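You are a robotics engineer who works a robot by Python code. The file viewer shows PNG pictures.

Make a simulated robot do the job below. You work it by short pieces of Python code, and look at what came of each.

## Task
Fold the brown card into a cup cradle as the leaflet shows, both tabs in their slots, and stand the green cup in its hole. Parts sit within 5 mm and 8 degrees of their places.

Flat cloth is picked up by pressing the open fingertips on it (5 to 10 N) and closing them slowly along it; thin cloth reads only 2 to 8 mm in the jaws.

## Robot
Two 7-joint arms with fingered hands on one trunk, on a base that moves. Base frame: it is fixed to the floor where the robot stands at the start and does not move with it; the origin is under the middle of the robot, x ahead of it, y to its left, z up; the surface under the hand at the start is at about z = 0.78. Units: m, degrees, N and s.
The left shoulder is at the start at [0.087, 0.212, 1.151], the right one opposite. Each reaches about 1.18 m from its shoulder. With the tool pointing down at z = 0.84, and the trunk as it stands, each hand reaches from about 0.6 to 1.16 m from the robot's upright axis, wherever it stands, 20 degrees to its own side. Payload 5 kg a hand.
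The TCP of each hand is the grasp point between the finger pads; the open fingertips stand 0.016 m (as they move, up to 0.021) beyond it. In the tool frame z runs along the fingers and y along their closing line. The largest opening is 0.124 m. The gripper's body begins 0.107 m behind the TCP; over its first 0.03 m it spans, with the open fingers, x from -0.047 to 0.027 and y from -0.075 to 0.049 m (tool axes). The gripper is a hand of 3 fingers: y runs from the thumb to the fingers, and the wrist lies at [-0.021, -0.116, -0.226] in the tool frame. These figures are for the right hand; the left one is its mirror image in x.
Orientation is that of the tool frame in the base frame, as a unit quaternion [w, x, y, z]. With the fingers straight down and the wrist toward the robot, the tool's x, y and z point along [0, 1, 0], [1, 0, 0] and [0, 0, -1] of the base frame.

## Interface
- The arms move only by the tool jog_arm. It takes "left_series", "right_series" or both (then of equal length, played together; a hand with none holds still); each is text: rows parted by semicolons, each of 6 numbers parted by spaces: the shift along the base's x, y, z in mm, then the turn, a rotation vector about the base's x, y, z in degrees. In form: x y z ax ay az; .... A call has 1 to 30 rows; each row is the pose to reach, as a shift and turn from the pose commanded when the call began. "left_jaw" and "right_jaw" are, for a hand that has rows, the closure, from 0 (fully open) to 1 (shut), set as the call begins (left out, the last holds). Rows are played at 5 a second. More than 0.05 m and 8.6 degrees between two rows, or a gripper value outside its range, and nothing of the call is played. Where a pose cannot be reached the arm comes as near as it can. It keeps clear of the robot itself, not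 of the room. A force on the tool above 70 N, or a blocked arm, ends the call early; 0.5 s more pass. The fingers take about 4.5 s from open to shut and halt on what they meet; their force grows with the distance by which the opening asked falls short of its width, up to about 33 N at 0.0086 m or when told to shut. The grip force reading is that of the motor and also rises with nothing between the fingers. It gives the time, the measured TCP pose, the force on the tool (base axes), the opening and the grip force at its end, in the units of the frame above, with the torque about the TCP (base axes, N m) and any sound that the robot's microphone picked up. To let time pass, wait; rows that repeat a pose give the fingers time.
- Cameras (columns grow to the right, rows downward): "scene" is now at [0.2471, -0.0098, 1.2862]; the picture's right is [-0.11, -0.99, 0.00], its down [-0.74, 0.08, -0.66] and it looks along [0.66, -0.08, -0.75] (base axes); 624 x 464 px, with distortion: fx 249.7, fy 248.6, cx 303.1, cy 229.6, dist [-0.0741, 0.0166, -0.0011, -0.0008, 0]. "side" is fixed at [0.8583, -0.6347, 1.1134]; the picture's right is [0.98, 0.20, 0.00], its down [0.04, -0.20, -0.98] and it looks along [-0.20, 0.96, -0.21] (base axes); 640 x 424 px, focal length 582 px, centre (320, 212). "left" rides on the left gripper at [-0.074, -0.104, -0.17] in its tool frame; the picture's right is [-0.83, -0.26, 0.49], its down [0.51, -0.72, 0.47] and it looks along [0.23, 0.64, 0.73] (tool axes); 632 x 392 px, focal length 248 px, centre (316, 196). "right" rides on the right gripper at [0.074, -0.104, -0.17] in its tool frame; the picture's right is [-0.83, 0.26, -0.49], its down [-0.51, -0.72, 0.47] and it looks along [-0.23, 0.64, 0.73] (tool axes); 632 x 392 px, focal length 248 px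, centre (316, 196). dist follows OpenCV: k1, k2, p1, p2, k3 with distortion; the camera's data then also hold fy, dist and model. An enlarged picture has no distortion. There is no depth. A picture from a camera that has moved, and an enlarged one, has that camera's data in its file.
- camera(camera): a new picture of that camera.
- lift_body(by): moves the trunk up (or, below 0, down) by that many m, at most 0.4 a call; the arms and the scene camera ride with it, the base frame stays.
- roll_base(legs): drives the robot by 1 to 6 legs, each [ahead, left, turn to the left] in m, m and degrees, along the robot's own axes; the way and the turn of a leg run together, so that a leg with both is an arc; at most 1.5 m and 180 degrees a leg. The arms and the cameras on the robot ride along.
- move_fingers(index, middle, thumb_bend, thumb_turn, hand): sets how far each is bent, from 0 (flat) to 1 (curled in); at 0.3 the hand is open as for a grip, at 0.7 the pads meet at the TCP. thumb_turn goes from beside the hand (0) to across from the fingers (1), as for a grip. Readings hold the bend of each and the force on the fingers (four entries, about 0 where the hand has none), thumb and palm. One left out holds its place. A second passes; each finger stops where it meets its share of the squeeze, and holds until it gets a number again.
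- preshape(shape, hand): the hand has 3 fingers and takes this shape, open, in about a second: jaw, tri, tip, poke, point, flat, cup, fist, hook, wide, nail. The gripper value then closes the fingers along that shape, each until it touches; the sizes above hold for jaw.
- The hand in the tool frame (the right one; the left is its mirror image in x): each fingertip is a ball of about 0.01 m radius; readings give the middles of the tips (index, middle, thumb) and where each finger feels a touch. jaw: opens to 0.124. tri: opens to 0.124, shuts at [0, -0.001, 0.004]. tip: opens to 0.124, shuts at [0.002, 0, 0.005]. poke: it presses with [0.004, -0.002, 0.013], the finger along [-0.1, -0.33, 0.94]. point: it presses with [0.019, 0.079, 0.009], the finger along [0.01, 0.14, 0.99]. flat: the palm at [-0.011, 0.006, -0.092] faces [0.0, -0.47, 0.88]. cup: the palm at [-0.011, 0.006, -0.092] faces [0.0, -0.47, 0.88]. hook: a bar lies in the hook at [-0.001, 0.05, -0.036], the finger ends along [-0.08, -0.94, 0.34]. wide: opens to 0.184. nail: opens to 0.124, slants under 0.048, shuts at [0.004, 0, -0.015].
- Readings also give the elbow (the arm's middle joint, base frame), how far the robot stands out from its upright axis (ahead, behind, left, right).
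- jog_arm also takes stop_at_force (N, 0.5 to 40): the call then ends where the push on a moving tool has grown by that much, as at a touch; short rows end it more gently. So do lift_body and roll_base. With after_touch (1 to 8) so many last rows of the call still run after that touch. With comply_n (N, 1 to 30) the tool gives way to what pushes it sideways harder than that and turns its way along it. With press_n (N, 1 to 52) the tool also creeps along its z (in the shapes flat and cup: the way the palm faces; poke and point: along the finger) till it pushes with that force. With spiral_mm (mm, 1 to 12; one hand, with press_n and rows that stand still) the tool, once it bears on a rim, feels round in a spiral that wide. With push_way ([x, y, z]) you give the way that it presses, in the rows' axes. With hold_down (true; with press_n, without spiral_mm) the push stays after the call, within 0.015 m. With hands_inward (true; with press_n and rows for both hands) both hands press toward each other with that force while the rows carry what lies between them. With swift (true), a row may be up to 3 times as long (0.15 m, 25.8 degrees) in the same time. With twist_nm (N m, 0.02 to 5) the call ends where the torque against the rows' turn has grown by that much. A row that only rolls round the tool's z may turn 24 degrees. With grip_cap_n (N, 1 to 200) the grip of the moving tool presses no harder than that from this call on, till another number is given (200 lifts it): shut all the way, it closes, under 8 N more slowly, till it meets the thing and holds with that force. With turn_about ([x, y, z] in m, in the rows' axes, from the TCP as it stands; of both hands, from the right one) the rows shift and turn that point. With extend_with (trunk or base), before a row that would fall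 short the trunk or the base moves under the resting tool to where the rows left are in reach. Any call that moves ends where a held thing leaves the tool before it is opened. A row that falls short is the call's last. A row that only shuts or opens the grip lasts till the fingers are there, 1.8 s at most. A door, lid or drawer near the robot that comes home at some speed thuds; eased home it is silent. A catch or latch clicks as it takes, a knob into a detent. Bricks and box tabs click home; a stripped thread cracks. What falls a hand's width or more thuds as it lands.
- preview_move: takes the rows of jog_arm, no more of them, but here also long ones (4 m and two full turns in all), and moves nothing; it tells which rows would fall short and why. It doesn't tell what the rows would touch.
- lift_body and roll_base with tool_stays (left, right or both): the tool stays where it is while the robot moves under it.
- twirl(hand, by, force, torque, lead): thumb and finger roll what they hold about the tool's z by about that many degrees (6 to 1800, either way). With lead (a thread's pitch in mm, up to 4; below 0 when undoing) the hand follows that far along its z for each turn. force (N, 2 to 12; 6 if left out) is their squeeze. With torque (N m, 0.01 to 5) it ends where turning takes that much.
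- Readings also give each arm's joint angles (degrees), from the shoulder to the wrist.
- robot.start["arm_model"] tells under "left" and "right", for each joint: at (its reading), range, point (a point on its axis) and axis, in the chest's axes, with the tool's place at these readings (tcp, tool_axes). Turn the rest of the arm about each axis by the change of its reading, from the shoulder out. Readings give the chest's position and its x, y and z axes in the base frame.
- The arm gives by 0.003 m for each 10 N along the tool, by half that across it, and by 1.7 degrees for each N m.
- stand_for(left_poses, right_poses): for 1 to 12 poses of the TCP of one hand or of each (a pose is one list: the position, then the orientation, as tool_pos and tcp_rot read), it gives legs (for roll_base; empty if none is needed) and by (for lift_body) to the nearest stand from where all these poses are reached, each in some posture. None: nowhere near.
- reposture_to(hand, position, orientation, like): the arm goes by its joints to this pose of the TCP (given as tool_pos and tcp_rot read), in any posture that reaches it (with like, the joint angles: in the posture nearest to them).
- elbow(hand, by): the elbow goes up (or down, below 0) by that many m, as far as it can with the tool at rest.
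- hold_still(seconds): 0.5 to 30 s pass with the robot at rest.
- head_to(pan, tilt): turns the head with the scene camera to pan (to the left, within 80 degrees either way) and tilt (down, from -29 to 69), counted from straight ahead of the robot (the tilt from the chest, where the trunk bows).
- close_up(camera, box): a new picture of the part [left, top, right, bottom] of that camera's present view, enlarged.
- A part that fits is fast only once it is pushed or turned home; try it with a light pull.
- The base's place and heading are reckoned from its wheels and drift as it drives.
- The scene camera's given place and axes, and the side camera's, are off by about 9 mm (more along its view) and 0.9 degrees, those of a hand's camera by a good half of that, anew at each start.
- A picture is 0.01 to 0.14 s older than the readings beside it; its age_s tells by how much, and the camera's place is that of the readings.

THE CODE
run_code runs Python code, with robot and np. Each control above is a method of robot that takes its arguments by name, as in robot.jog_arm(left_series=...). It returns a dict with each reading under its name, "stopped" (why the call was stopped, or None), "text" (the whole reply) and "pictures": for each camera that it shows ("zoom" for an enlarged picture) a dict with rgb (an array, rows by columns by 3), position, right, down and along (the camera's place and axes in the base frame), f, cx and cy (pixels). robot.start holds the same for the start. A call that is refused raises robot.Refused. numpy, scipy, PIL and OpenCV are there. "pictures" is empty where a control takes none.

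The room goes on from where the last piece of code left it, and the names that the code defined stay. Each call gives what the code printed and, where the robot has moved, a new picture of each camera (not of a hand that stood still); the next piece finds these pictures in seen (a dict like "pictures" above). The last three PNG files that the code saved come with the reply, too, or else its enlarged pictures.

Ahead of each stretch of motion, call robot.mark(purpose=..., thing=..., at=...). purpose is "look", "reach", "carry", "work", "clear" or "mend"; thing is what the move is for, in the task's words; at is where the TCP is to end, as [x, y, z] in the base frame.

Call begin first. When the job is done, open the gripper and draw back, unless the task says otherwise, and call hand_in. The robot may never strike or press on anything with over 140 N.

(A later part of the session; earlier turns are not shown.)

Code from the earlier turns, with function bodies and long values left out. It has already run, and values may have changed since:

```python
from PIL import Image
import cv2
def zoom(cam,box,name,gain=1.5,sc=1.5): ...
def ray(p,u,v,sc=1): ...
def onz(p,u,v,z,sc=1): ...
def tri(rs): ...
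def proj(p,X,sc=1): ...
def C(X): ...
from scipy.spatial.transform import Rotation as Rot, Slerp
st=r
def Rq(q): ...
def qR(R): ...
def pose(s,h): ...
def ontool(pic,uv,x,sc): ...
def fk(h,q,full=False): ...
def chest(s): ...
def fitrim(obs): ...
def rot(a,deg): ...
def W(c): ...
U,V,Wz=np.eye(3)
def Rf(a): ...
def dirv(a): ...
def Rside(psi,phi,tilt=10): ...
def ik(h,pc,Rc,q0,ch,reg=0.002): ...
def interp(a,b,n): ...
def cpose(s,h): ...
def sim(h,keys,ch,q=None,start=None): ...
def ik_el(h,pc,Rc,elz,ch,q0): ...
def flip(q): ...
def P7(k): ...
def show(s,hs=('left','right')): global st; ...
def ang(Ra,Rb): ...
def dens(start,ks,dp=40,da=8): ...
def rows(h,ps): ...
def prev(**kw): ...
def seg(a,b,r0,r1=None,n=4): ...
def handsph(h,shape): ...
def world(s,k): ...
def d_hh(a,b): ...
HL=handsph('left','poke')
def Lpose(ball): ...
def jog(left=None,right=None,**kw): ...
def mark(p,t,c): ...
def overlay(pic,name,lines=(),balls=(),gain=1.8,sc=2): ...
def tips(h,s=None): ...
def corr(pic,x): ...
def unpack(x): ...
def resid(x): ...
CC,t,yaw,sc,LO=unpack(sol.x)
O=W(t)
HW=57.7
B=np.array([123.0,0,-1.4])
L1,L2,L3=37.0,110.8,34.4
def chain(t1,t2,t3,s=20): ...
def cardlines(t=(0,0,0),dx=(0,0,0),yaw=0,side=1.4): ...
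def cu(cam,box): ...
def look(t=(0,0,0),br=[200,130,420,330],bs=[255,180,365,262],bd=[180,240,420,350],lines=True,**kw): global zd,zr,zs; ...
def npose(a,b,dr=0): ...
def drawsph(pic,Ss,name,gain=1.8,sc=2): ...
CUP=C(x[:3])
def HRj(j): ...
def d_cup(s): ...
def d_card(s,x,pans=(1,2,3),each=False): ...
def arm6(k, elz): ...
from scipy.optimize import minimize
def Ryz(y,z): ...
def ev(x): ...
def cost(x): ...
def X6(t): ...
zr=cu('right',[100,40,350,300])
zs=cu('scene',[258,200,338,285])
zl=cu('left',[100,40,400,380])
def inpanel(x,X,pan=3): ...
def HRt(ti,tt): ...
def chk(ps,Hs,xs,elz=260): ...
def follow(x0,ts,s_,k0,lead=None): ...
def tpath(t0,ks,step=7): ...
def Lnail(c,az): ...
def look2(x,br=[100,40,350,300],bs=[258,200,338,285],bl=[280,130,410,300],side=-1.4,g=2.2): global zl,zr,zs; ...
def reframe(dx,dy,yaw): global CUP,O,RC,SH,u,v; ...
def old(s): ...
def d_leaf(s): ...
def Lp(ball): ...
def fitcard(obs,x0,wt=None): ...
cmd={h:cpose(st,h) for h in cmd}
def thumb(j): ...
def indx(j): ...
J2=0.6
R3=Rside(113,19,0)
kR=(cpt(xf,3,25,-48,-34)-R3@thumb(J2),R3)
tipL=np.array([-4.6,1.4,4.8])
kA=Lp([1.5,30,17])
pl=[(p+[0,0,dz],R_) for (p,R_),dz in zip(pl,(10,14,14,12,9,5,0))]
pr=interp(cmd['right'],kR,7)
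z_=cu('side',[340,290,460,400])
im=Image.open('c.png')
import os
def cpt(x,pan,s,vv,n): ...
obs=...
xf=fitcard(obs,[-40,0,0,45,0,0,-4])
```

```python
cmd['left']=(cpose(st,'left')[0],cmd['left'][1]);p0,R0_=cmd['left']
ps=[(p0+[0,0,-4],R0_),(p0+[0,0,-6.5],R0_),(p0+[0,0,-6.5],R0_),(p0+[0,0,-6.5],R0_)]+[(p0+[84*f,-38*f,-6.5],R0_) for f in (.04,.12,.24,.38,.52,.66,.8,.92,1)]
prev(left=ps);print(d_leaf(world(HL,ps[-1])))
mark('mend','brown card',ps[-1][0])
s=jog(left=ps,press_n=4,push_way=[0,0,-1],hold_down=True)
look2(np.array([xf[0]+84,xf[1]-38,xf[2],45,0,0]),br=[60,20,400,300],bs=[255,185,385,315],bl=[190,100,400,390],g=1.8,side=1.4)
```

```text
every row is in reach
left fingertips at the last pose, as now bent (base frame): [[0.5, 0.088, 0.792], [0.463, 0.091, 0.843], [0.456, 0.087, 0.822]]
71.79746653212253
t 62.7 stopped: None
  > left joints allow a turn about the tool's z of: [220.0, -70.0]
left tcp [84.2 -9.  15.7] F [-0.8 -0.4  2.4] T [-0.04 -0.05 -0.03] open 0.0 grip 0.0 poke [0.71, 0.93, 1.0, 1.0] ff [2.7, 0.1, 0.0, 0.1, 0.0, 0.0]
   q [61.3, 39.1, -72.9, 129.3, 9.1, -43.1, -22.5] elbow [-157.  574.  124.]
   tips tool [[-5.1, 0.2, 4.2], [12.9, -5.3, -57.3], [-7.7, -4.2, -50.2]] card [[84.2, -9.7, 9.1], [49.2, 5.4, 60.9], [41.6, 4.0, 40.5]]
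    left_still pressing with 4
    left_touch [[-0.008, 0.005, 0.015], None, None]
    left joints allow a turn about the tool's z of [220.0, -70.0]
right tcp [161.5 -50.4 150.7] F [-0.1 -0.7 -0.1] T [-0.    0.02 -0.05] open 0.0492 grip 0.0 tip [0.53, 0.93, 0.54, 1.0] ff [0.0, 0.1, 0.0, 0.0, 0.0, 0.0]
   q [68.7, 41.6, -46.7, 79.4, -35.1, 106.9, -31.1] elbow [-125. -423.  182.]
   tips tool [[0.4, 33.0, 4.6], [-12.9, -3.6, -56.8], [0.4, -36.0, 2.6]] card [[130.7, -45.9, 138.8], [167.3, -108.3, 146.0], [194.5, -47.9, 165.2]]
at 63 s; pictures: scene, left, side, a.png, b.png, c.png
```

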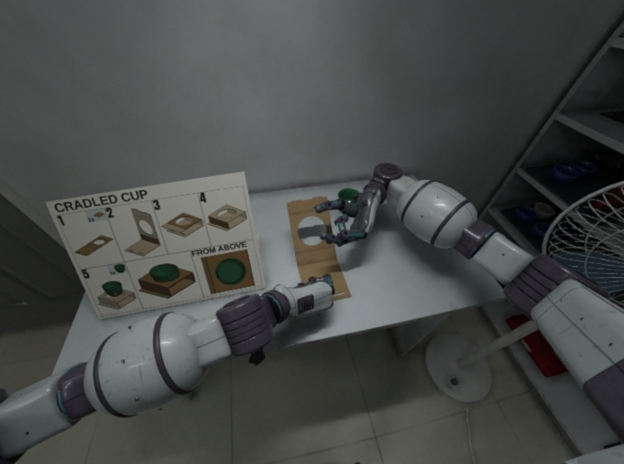

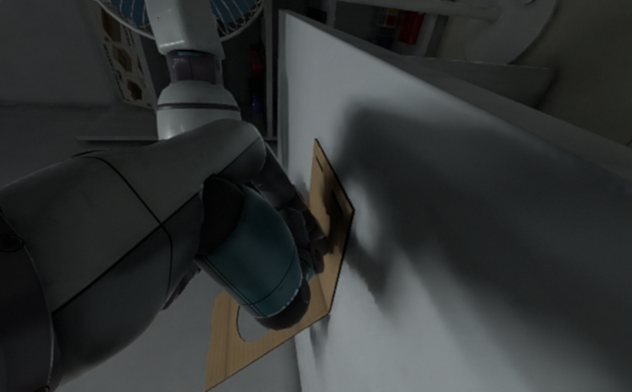

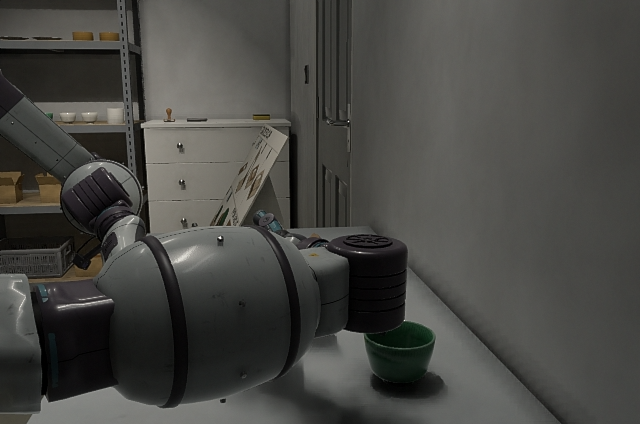

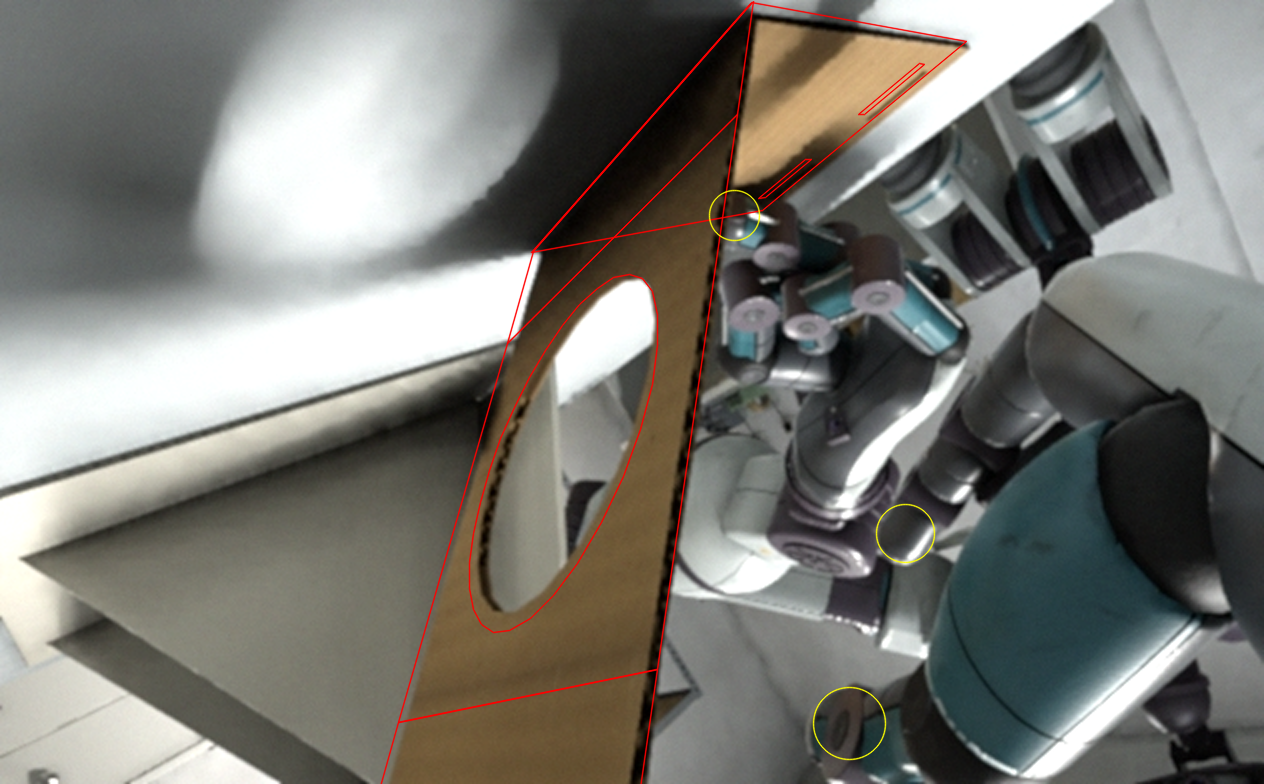

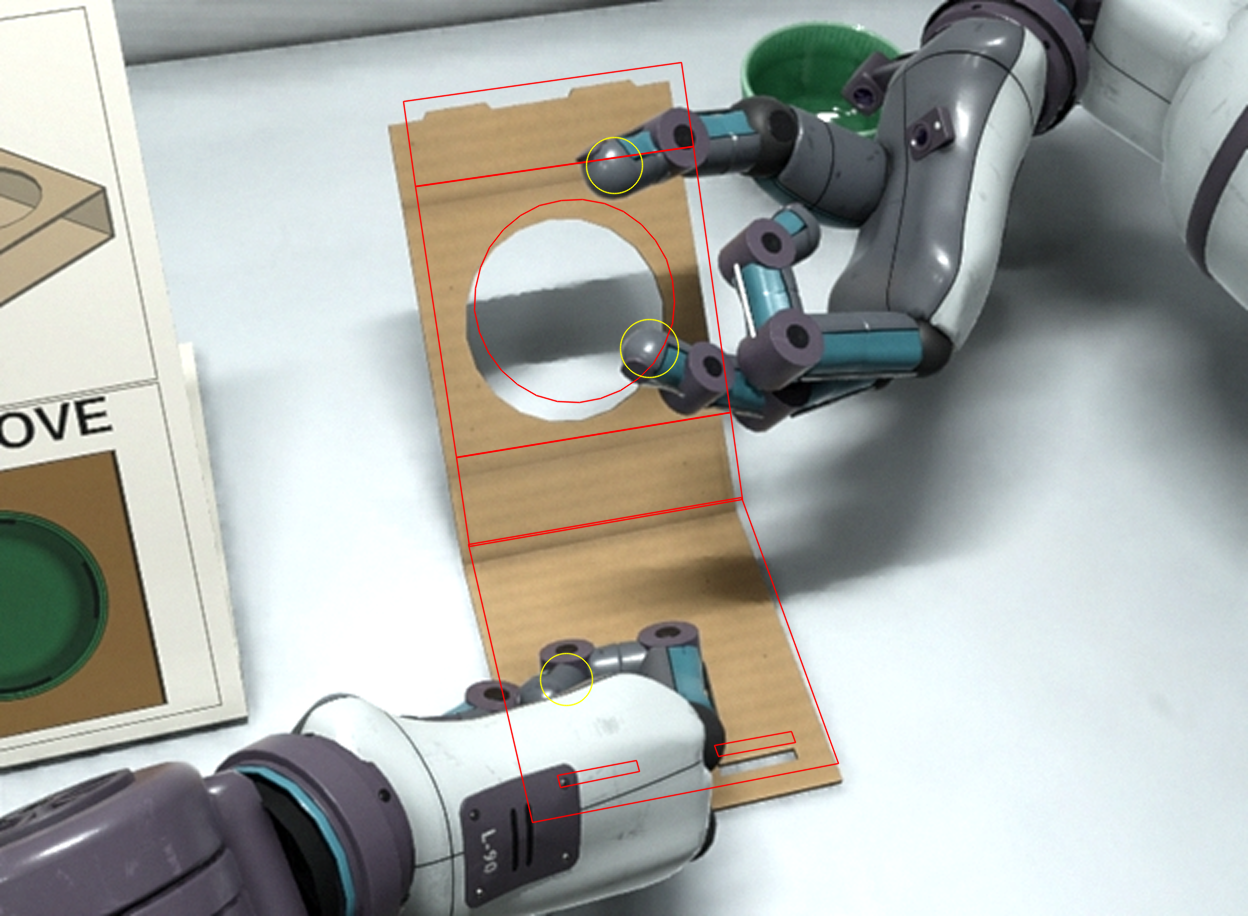

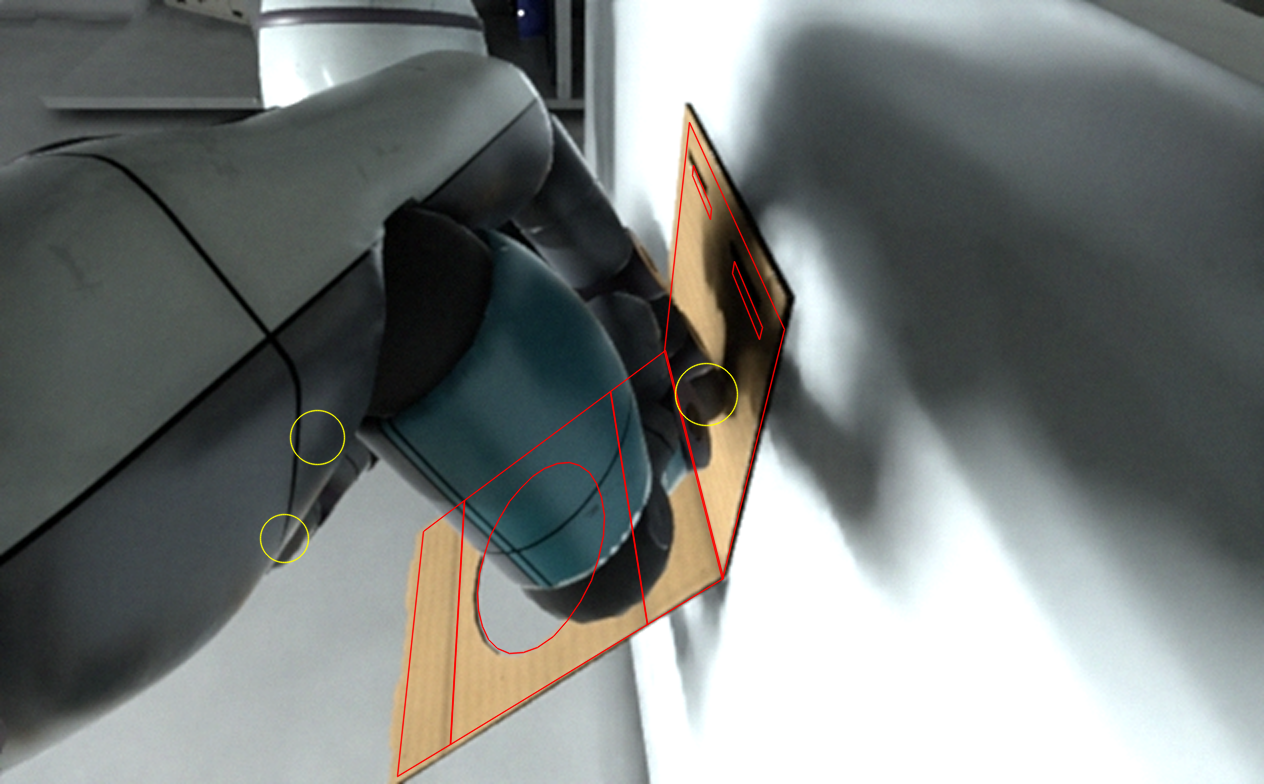

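```python
obs=[(zr,(969,48),(0,0,-HW,1.4)),(zr,(753,16),(1,0,-HW,0)),(zr,(541,255),(1,0,HW,-1.4)),
(zs,(388,126),(3,L3,HW,1.4)),(zs,(668,82),(3,L3,-HW,1.4)),(zs,(737,512),(1,.5,-HW,1.4)),(zs,(463,565),(1,.5,HW,1.4)),(zs,(401,206),(3,0,HW,1.4)),(zs,(843,781),(0,0,-HW,1.4)),
(zl,(787,299),(0,0,HW,1.4)),(zl,(686,104),(0,0,-HW,1.4)),(zl,(720,577),(1,.5,HW,1.4))]
xf=fitcard(obs,[28,-43,1,43,0,0],[.02]*4+[3,3])
reframe(*xf[:3]);xf[:3]=0;xc=xf.copy()
print(old(np.zeros((1,4))),CUP,tips('left')[0],tips('right'))
cmd={h:cpose(st,h) for h in cmd}
def d_wall(s): s=old(s);return 392-(s[:,0]+s[:,3]).max()
def HRo(j):
    s=HRj(j);return s
J0=0.42;Hs=HRj(J0);t0=thumb(J0);sh=t0-[0,-33,-112];sh/=np.linalg.norm(sh)
X0=cpt(xc,3,8,-46,-19);R0=Ryz([-0.97,0,-0.23],[0.1,0.905,-0.41]);nrm=dirv(xc[3]+90)
def ev(x):
    R_=cv2.Rodrigues(np.radians(x))[0]@R0;k=(X0-R_@t0,R_);S_=world(Hs,k)
    return R_,d_cup(S_),d_wall(S_),d_card(S_,xc),arm6(k,230)[0],(R_@sh)@nrm
def cost(x):
    R_,c,wl,dc,q6,sl=ev(x);return -sl*30+max(0,25-c)**2+max(0,35-wl)**2*.3+max(0,5-dc)**2*3+max(0,q6-99)**2+0.003*x@x
o=minimize(cost,np.zeros(3),method='Nelder-Mead',options=dict(initial_simplex=np.r_[np.zeros((1,3)),5*np.eye(3)]));print(X0,ev(o.x))
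RE=ev(o.x)[0];kE=(X0-RE@t0,RE);kP=(kE[0]+[-5,-36,6],RE)
k1=(np.array([150,-62,152.]),interp(cmd['right'],kP,4)[2][1]);k2=(np.array([180,-88,120.]),RE)
pin=dens(cmd['right'],[k1,k2,kP,kE],dp=20)
def chk2(ps,Hs,xs,elz=200):
    Lw=world(HL,cmd['left']);m=[]
    for k,x in zip(ps,xs):
        S_=world(Hs,k);q6,bl=arm6(k,elz);S2=np.r_[S_,[[*bl,85]]];m.append([d_card(S_[:-4],x,(0,1,2,3)),d_card(S_[-4:],x),d_cup(S2),(S2[:,2]-S2[:,3]).min()+3,d_wall(S2),d_hh(Lw,S2),d_card(Lw,x),q6])
        print(k[0].round(),np.round(x[3:]),'card %.0f thumb %.0f cup %.0f tab %.0f wall %.0f left %.0f L-card %.0f q6 %.0f'%tuple(m[-1]))
    return np.array(m)
m=chk2([cmd['right']]+pin,Hs,[xc]*30)
for el,yw in ((33,0),(33,10),(30,0)):
    R_=rot(Wz,yw+1e-9)@Ryz(U,[0,-np.cos(np.radians(el)),-np.sin(np.radians(el))]);k=(np.array([58,49,9.5])-R_@tipL,R_);L_=world(HL,k)
    print(el,yw,'leaf %.0f'%d_leaf(L_),'low',np.sort(L_[:,2]-L_[:,3])[:4].round(),[round(d_card(L_,np.r_[0,0,0,t])) for t in ((90,90,90),(140,12,0),(150,12,0),(85,100,10))])
    sim('left',[('Lside',k)],chest(st));prev(left=dens(cmd['left'],[k]))
```

```text
card [ 26.68 -42.9    1.67  41.55   0.     0.01] res [ 0.6 -0.9  0.9 -0.9  1.1 -2.6 -0.1 -1.9 -1.8 -1.2  0.1  0.7  0.1  0.5  0.4 -0.2 -0.9  0.2  1.6  1.1  2.1  0.7  2.8 -0.5]
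[[-70.2982 -67.2904   0.       0.    ]] [ 315.7906 -159.1286   54.2663] [58.4629 31.5422  9.1139] [[103.9124  -6.0303 138.8083]
 [138.6579 -69.4937 145.9889]
 [167.561   -9.9206 165.2417]]
[252.1889 -46.      87.7404] (array([[ 0.283 , -0.8805,  0.3804],
       [ 0.056 ,  0.4111,  0.9099],
       [-0.9575, -0.2362,  0.1656]]), np.float64(24.717061627869683), np.float64(166.50598413249634), np.float64(4.478903911470756), np.float64(84.17055830964725), np.float64(-0.16943376815651093))
[135. -11. 151.] [42.  0.  0.] card 59 thumb 74 cup -7 tab 52 wall 133 left 76 L-card 55 q6 109
[140. -28. 151.] [42.  0.  0.] card 67 thumb 71 cup 1 tab 50 wall 154 left 84 L-card 55 q6 104
[145. -45. 152.] [42.  0.  0.] card 69 thumb 70 cup 32 tab 50 wall 176 left 92 L-card 55 q6 99
[150. -62. 152.] [42.  0.  0.] card 74 thumb 68 cup 66 tab 51 wall 198 left 101 L-card 55 q6 93
[160. -71. 141.] [42.  0.  0.] card 68 thumb 57 cup 73 tab 42 wall 198 left 104 L-card 55 q6 92
[170. -79. 131.] [42.  0.  0.] card 64 thumb 49 cup 81 tab 32 wall 196 left 109 L-card 55 q6 91
[180. -88. 120.] [42.  0.  0.] card 61 thumb 46 cup 86 tab 22 wall 195 left 116 L-card 55 q6 90
[189. -81. 107.] [42.  0.  0.] card 45 thumb 32 cup 73 tab 10 wall 186 left 115 L-card 55 q6 90
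[197. -74.  95.] [42.  0.  0.] card 30 thumb 21 cup 60 tab -3 wall 178 left 116 L-card 55 q6 90
[206. -66.  82.] [42.  0.  0.] card 14 thumb 16 cup 48 tab -16 wall 170 left 117 L-card 55 q6 90
[208. -48.  79.] [42.  0.  0.] card 9 thumb 4 cup 41 tab -19 wall 168 left 110 L-card 55 q6 88
[211. -30.  76.] [42.  0.  0.] card 4 thumb 4 cup 25 tab -22 wall 167 left 105 L-card 55 q6 86
33 0 leaf -12 low [0. 3. 3. 3.] [4, 3, -6, -1]
Lside [ 22.  20. -26. 125.  30. -48.  54.] err 0 0 wr [-59. 256. 113.] bulb [-149.  323.   71.] el [-407.  502.   -9.] cam [-47. 158. 163.]
every row is in reach
left fingertips at the last pose, as now bent (base frame): [[0.492, 0.105, 0.79], [0.464, 0.159, 0.809], [0.471, 0.143, 0.823]]
33 10 leaf 4 low [0. 3. 3. 3.] [1, 5, -4, -1]
Lside [ 15.   8. -21. 128.  18. -50.  54.] err 0 0 wr [-93. 233. 113.] bulb [-193.  281.   67.] el [-474.  415.  -23.] cam [-65. 138. 163.]
every row is in reach
left fingertips at the last pose, as now bent (base frame): [[0.492, 0.105, 0.79], [0.455, 0.154, 0.809], [0.464, 0.139, 0.823]]
30 0 leaf -14 low [0. 1. 1. 1.] [5, 4, -5, 0]
Lside [ 22.  21. -26. 124.  33. -44.  54.] err 0 0 wr [-59. 261. 102.] bulb [-151.  329.   64.] el [-410.  509.   -7.] cam [-47. 166. 157.]
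every row is in reach
left fingertips at the last pose, as now bent (base frame): [[0.492, 0.106, 0.79], [0.464, 0.16, 0.805], [0.47, 0.145, 0.82]]
at 63 s; pictures: scene, side
```

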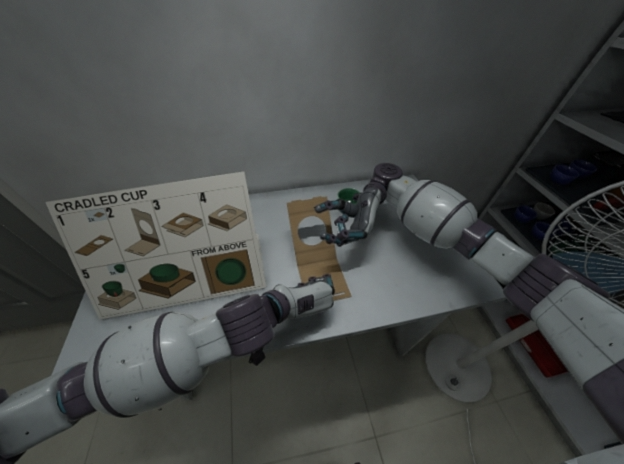

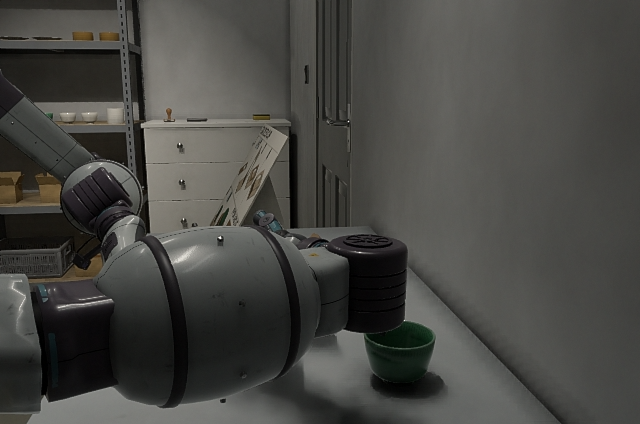

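```python
S=corr(robot.camera(camera='scene')['pictures']['scene'],CC['scene']);Sd=corr(robot.camera(camera='side')['pictures']['side'],CC['side'])
print(old(np.r_[C(onz(zs,246,718,O[2]-.001,2)),0][None]),old(np.r_[C(tri([ray(S,244.5,172),ray(Sd,286,136)])[0]),0][None]))
def ev(x):
    R_=cv2.Rodrigues(np.radians(x))[0]@R0;k=(X0-R_@t0,R_);S_=world(Hs,k);q6,bl=arm6(k,200);S2=np.r_[S_,[[*bl,85]]]
    return R_,d_cup(S2),(S2[:,2]-S2[:,3]).min(),d_card(S_,xc),q6,(R_@sh)@nrm
def cost(x):
    R_,c,tb,dc,q6,sl=ev(x);return -sl*20+max(0,25-c)**2+max(0,35-tb)**2*.3+max(0,5-dc)**2*3+max(0,q6-99)**2+0.01*x@x
o=minimize(cost,np.zeros(3),method='Nelder-Mead',options=dict(initial_simplex=np.r_[np.zeros((1,3)),5*np.eye(3)]));print(X0,ev(o.x))
RE=ev(o.x)[0];kE=(X0-RE@t0,RE);kP=(kE[0]+[-5,-34,6],RE)
k1=(np.array([140,-45,145.]),interp(cmd['right'],kP,4)[2][1]);k2=(np.array([172,-78,118.]),RE)
pin=dens(cmd['right'],[k1,k2,kP,kE],dp=20)
m=chk2([cmd['right']]+pin,Hs,[xc]*30)
for el,yw,uu,vv in ((33,10,58,51),(33,14,60,51),(33,18,64,52),(33,14,55,52)):
    R_=rot(Wz,yw+1e-9)@Ryz(U,[0,-np.cos(np.radians(el)),-np.sin(np.radians(el))]);k=(np.array([uu,vv,9.5])-R_@tipL,R_);L_=world(HL,k)
    print(el,yw,uu,vv,'leaf %.0f'%d_leaf(L_),[round(d_card(L_,np.r_[0,0,0,t])) for t in ((90,90,90),(140,12,0),(150,12,0),(85,100,10))],HL[d_card(L_,np.r_[0,0,0,90,90,90],each=True).min(0).argmin()])
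```

```text
[[-2.7081 87.5706 -1.      0.    ]] [[143.1008  94.1748 263.2414   0.    ]]
[252.1889 -46.      87.7404] (array([[ 0.2968, -0.9237,  0.2423],
       [-0.1899,  0.1916,  0.9629],
       [-0.9359, -0.3318, -0.1186]]), np.float64(24.131416329541103), np.float64(34.423733891032896), np.float64(2.8442204095702035), np.float64(94.54461900012501), np.float64(-0.2851742211060274))
[135. -11. 151.] [42.  0.  0.] card 59 thumb 74 cup -7 tab 52 wall 133 left 76 L-card 55 q6 109
[136. -23. 149.] [42.  0.  0.] card 68 thumb 73 cup 8 tab 62 wall 150 left 79 L-card 55 q6 105
[138. -34. 147.] [42.  0.  0.] card 71 thumb 73 cup 36 tab 76 wall 167 left 82 L-card 55 q6 101
[140. -45. 145.] [42.  0.  0.] card 72 thumb 70 cup 67 tab 91 wall 184 left 84 L-card 55 q6 97
[151. -56. 136.] [42.  0.  0.] card 63 thumb 56 cup 71 tab 88 wall 179 left 88 L-card 55 q6 97
[161. -67. 127.] [42.  0.  0.] card 56 thumb 43 cup 77 tab 85 wall 174 left 95 L-card 55 q6 98
[172. -78. 118.] [42.  0.  0.] card 54 thumb 35 cup 85 tab 83 wall 169 left 104 L-card 55 q6 98
[183. -77. 105.] [42.  0.  0.] card 43 thumb 22 cup 74 tab 70 wall 158 left 108 L-card 55 q6 98
[194. -76.  92.] [42.  0.  0.] card 28 thumb 13 cup 65 tab 57 wall 147 left 114 L-card 55 q6 98
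[204. -75.  79.] [42.  0.  0.] card 11 thumb 14 cup 51 tab 43 wall 137 left 121 L-card 55 q6 98
[207. -58.  76.] [42.  0.  0.] card 7 thumb 4 cup 41 tab 40 wall 135 left 118 L-card 55 q6 96
[209. -41.  73.] [42.  0.  0.] card 3 thumb 3 cup 24 tab 37 wall 133 left 113 L-card 55 q6 95
33 10 58 51 leaf 4 [3, 6, -3, 0] [-15. -26. -34.  12.]
33 14 60 51 leaf 5 [1, 5, -2, 1] [-15. -26. -34.  12.]
33 18 64 52 leaf 5 [0, 5, -1, 2] [-15. -26. -34.  12.]
33 14 55 52 leaf 8 [2, 8, -1, 1] [-15. -26. -34.  12.]
at 63 s; pictures: none, as the robot has not moved
```

```python
def X6(t): return np.r_[0,0,0,t]
Rm=Rside(110,0,0);sl=Slerp([0,1],Rot.from_matrix([RE,Rm]))
ps=list(pin);xs=[xc]*len(pin)
for f,t in ((.15,(47,1,0)),(.3,(53,1.5,0))):
    R_=sl(f).as_matrix();x=X6(t);ps.append((cpt(x,3,8+20*f,-45,-19+22*f)-R_@t0,R_));xs.append(x)
m=chk2(ps[-3:],Hs,xs[-3:]);assert m[:,2].min()>15 and m[:,3].min()>25
pv=robot.preview_move(right_series=rows('right',ps))['text'];print(pv);assert pv.startswith('every')
mark('mend','brown card',ps[-1][0])
s=jog(right=ps,right_jaw=J0)
look2(X6((53,1.5,0)),br=[100,20,440,360],bs=[255,185,385,315],bl=[190,100,400,390],g=1.8,side=1.4)
```

```text
[209. -41.  73.] [42.  0.  0.] card 3 thumb 3 cup 24 tab 37 wall 133 left 113 L-card 55 q6 95
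[198. -41.  91.] [47  1  0] card 1 thumb -0 cup 26 tab 52 wall 136 left 108 L-card 55 q6 97
[185. -42. 107.] [53.  2.  0.] card -0 thumb -3 cup 32 tab 66 wall 141 left 99 L-card 55 q6 99
every row is in reach
right fingertips at the last pose, as now bent (base frame): [[0.613, 0.063, 0.878], [0.656, 0.011, 0.908], [0.677, 0.077, 0.902]]
t 66.0 stopped: None
  > right joints allow a turn about the tool's z of: [230.0, -140.0]
left tcp [58.5 32.6 15.8] F [-1.   1.2  5.5] T [-0.02 -0.03  0.02] open 0.0 grip 0.1 poke [0.71, 0.93, 1.0, 1.0] ff [5.1, 0.1, 0.0, 0.0, 0.1, 0.1]
   q [61.2, 39.1, -72.8, 129.3, 9.1, -42.8, -22.5] elbow [-166.  622.  125.]
   tips tool [[-4.0, 2.1, 4.1], [12.9, -5.3, -57.3], [-7.7, -4.2, -50.2]] card [[58.8, 30.0, 10.3], [23.9, 48.2, 60.9], [16.3, 47.0, 40.5]]
    left_still pressing with 4
    left_touch [[-0.0077, 0.0054, 0.0153], None, None]
right tcp [184.6 -41.7 107.6] F [-0.1  0.3 -0.4] T [0.   0.01 0.01] open 0.07 grip 0.1 tip [0.46, 0.93, 0.48, 1.0] ff [0.0, 0.0, 0.1, 0.0, 0.0, 0.0]
   q [72.0, 47.5, -50.0, 81.8, -44.9, 93.5, -15.4] elbow [-174. -410.  216.]
   tips tool [[0.2, 44.9, 5.3], [-12.9, -3.6, -56.8], [-0.3, -46.6, 4.4]] card [[143.7, -30.4, 92.1], [174.1, -96.1, 125.9], [228.8, -43.7, 122.9]]
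    right joints allow a turn about the tool's z of [230.0, -140.0]
at 66 s; pictures: scene, right, side, a.png, b.png, c.png
```

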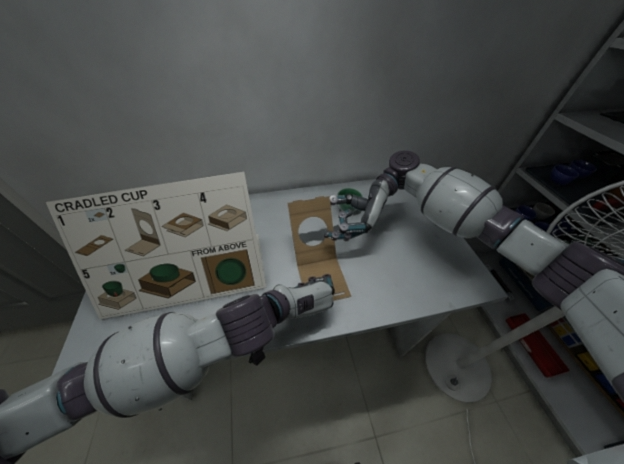

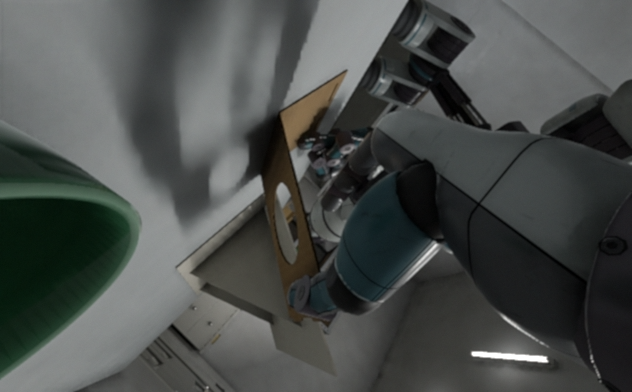

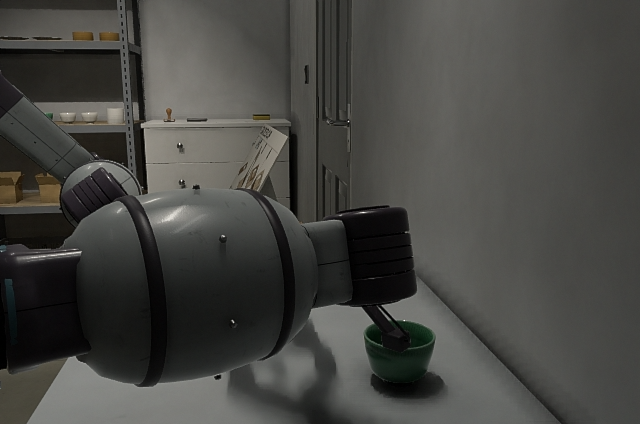

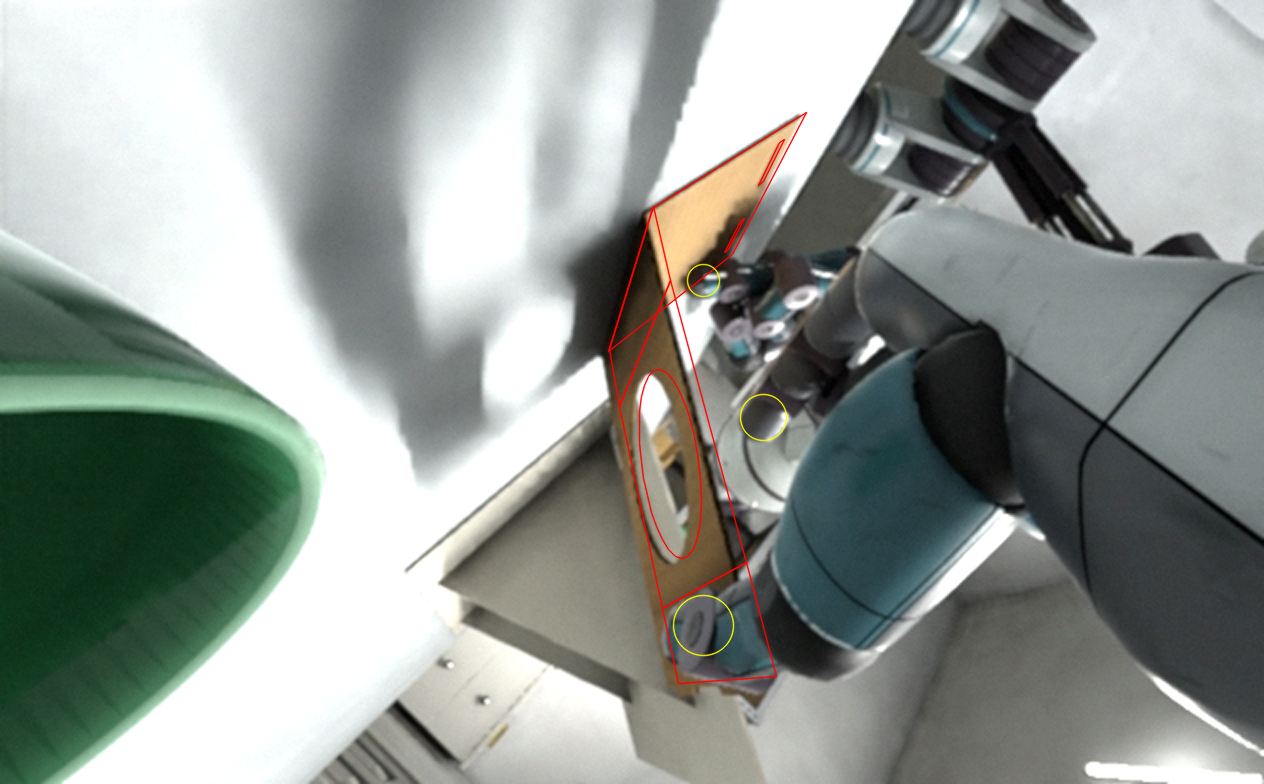

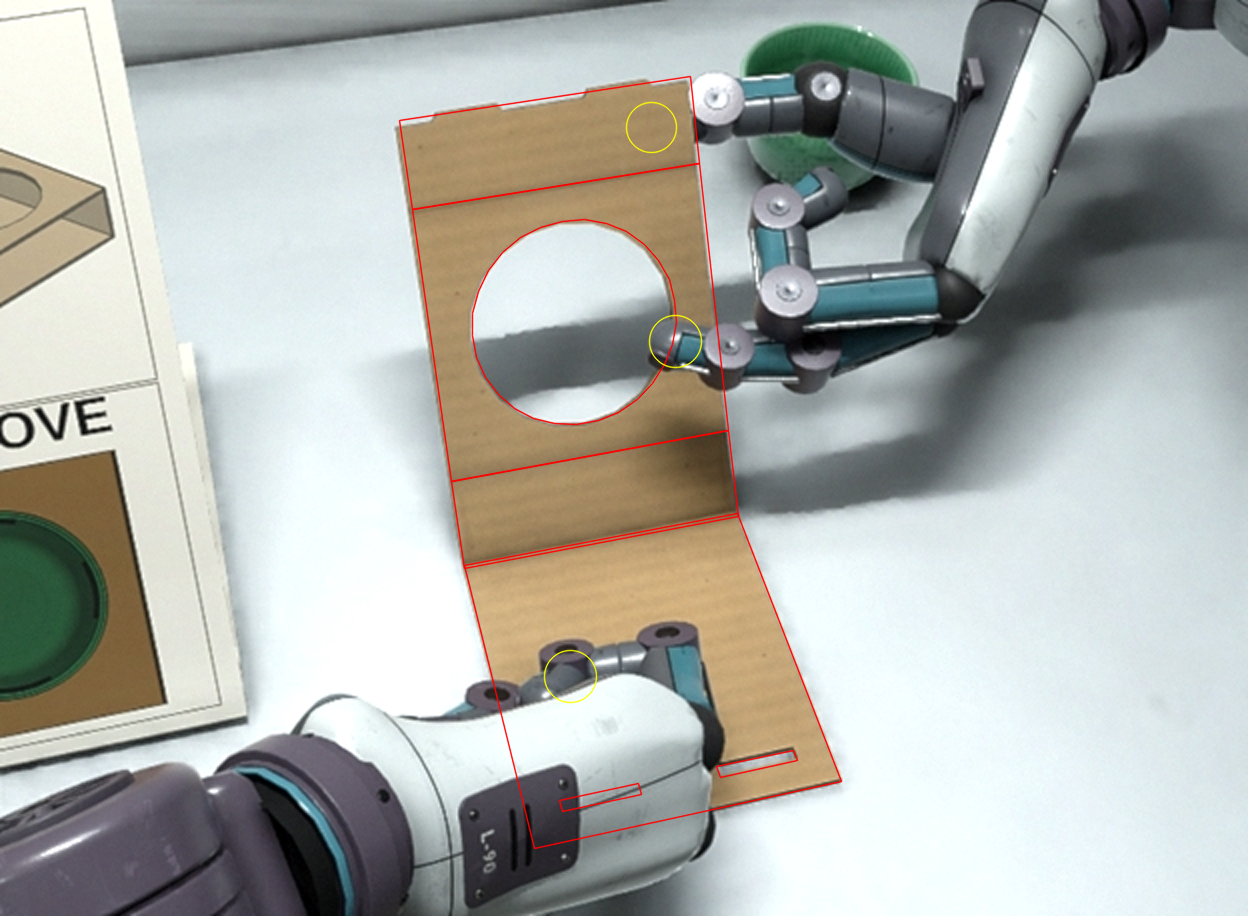

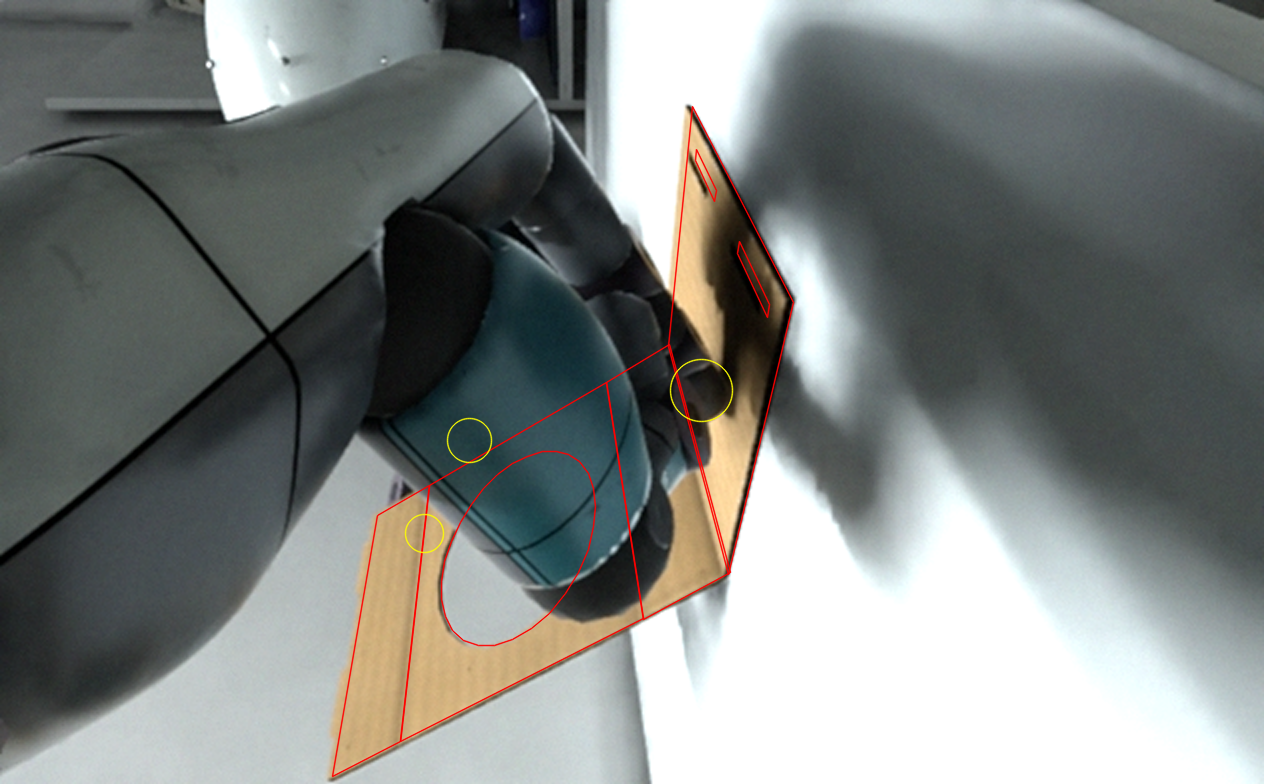

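```python
cmd['left']=cpose(st,'left')
RL3=rot(Wz,10)@Ryz(U,[0,-np.cos(np.radians(33)),-np.sin(np.radians(33))])
def Lp3(ball): return (np.array(ball,float)-RL3@tipL,RL3)
b0=cmd['left'][0]+cmd['left'][1]@tipL;n=int(np.ceil(ang(cmd['left'][1],RL3)/8));sl=Slerp([0,1],Rot.from_matrix([cmd['left'][1],RL3]))
ps=[(cmd['left'][0]+[0,0,6],cmd['left'][1]),(cmd['left'][0]+[0,0,15],cmd['left'][1])]
for i in range(1,n+1):
    f=i/n;R_=sl(f).as_matrix();b=b0*(1-f)+np.array([55,50,10])*f+[-10*np.sin(np.pi*f),0,15+6*np.sin(np.pi*f)-5*f];ps.append((b-R_@tipL,R_))
ps.append(Lp3([55,50,14.5]))
Rw=world(Hs,cmd['right'])
m=np.array([[d_leaf(world(HL,k)),d_card(world(HL,k),X6((53,1.5,0))),d_hh(world(HL,k),Rw),(world(HL,k)[:,2]-HL[:,3]).min()] for k in ps]);print(m.round().T)
pv=robot.preview_move(left_series=rows('left',ps))['text'];print(pv);assert pv.startswith('every') and m[:,0].min()>5 and m[:,1:3].min()>10
mark('reach','brown card',Lp3([55,50,9.5])[0])
s=jog(left=ps)
look2(X6((53,1.5,0)),br=[200,40,400,200],bs=[215,185,385,325],bl=[230,150,470,340],g=1.8,side=1.4)
```

```text
[[ 74.  78.  80.  83.  86.  89.  92.  95.  97.  92.  87.  82.  71.  60.  49.  38.  29.  22.  16.  10.   8.]
 [ 56.  59.  61.  63.  65.  66.  68.  69.  69.  70.  70.  69.  66.  61.  57.  53.  51.  49.  48.  48.  46.]
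 [ 97.  95.  91.  87.  83.  81.  79.  78.  78.  79.  82.  85.  89.  95. 101. 107. 113. 115. 117. 118. 121.]
 [  6.  15.  16.  17.  18.  19.  20.  20.  21.  21.  21.  20.  20.  19.  18.  17.  16.  14.  12.  11.   5.]]
every row is in reach
left fingertips at the last pose, as now bent (base frame): [[0.49, 0.105, 0.795], [0.452, 0.153, 0.814], [0.462, 0.139, 0.828]]
t 70.7 stopped: None
  > left joints allow a turn about the tool's z of: [310.0, -30.0]
left tcp [51.7 56.8 13.3] F [0.3 0.4 0. ] T [-0.01  0.01  0.02] open 0.0 grip 0.1 poke [0.71, 0.93, 1.0, 1.0] ff [0.1, 0.0, 0.0, 0.1, 0.1, 0.0]
   q [16.4, 12.7, -24.0, 128.7, 15.7, -48.9, 60.1] elbow [-459.  444.  -18.]
   tips tool [[-4.3, -0.4, 4.0], [12.9, -5.3, -57.3], [-8.0, -6.1, -49.3]] card [[52.2, 51.2, 14.7], [37.0, 110.2, 33.6], [39.3, 92.3, 46.8]]
    left joints allow a turn about the tool's z of [310.0, -30.0]
right tcp [184.6 -41.9 107.4] F [-0.2  0.2  0.1] T [ 0.04 -0.01  0.  ] open 0.07 grip 0.1 tip [0.46, 0.93, 0.48, 1.0] ff [0.0, 0.0, 0.1, 0.0, 0.0, 0.0]
   q [72.0, 47.5, -50.0, 81.8, -44.8, 93.6, -15.4] elbow [-174. -410.  216.]
   tips tool [[0.2, 44.9, 5.3], [-12.9, -3.6, -56.8], [-0.3, -46.6, 4.4]] card [[143.7, -30.6, 92.0], [174.1, -96.4, 125.6], [228.8, -43.9, 122.6]]
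at 71 s; pictures: scene, left, side, a.png, b.png, c.png
```

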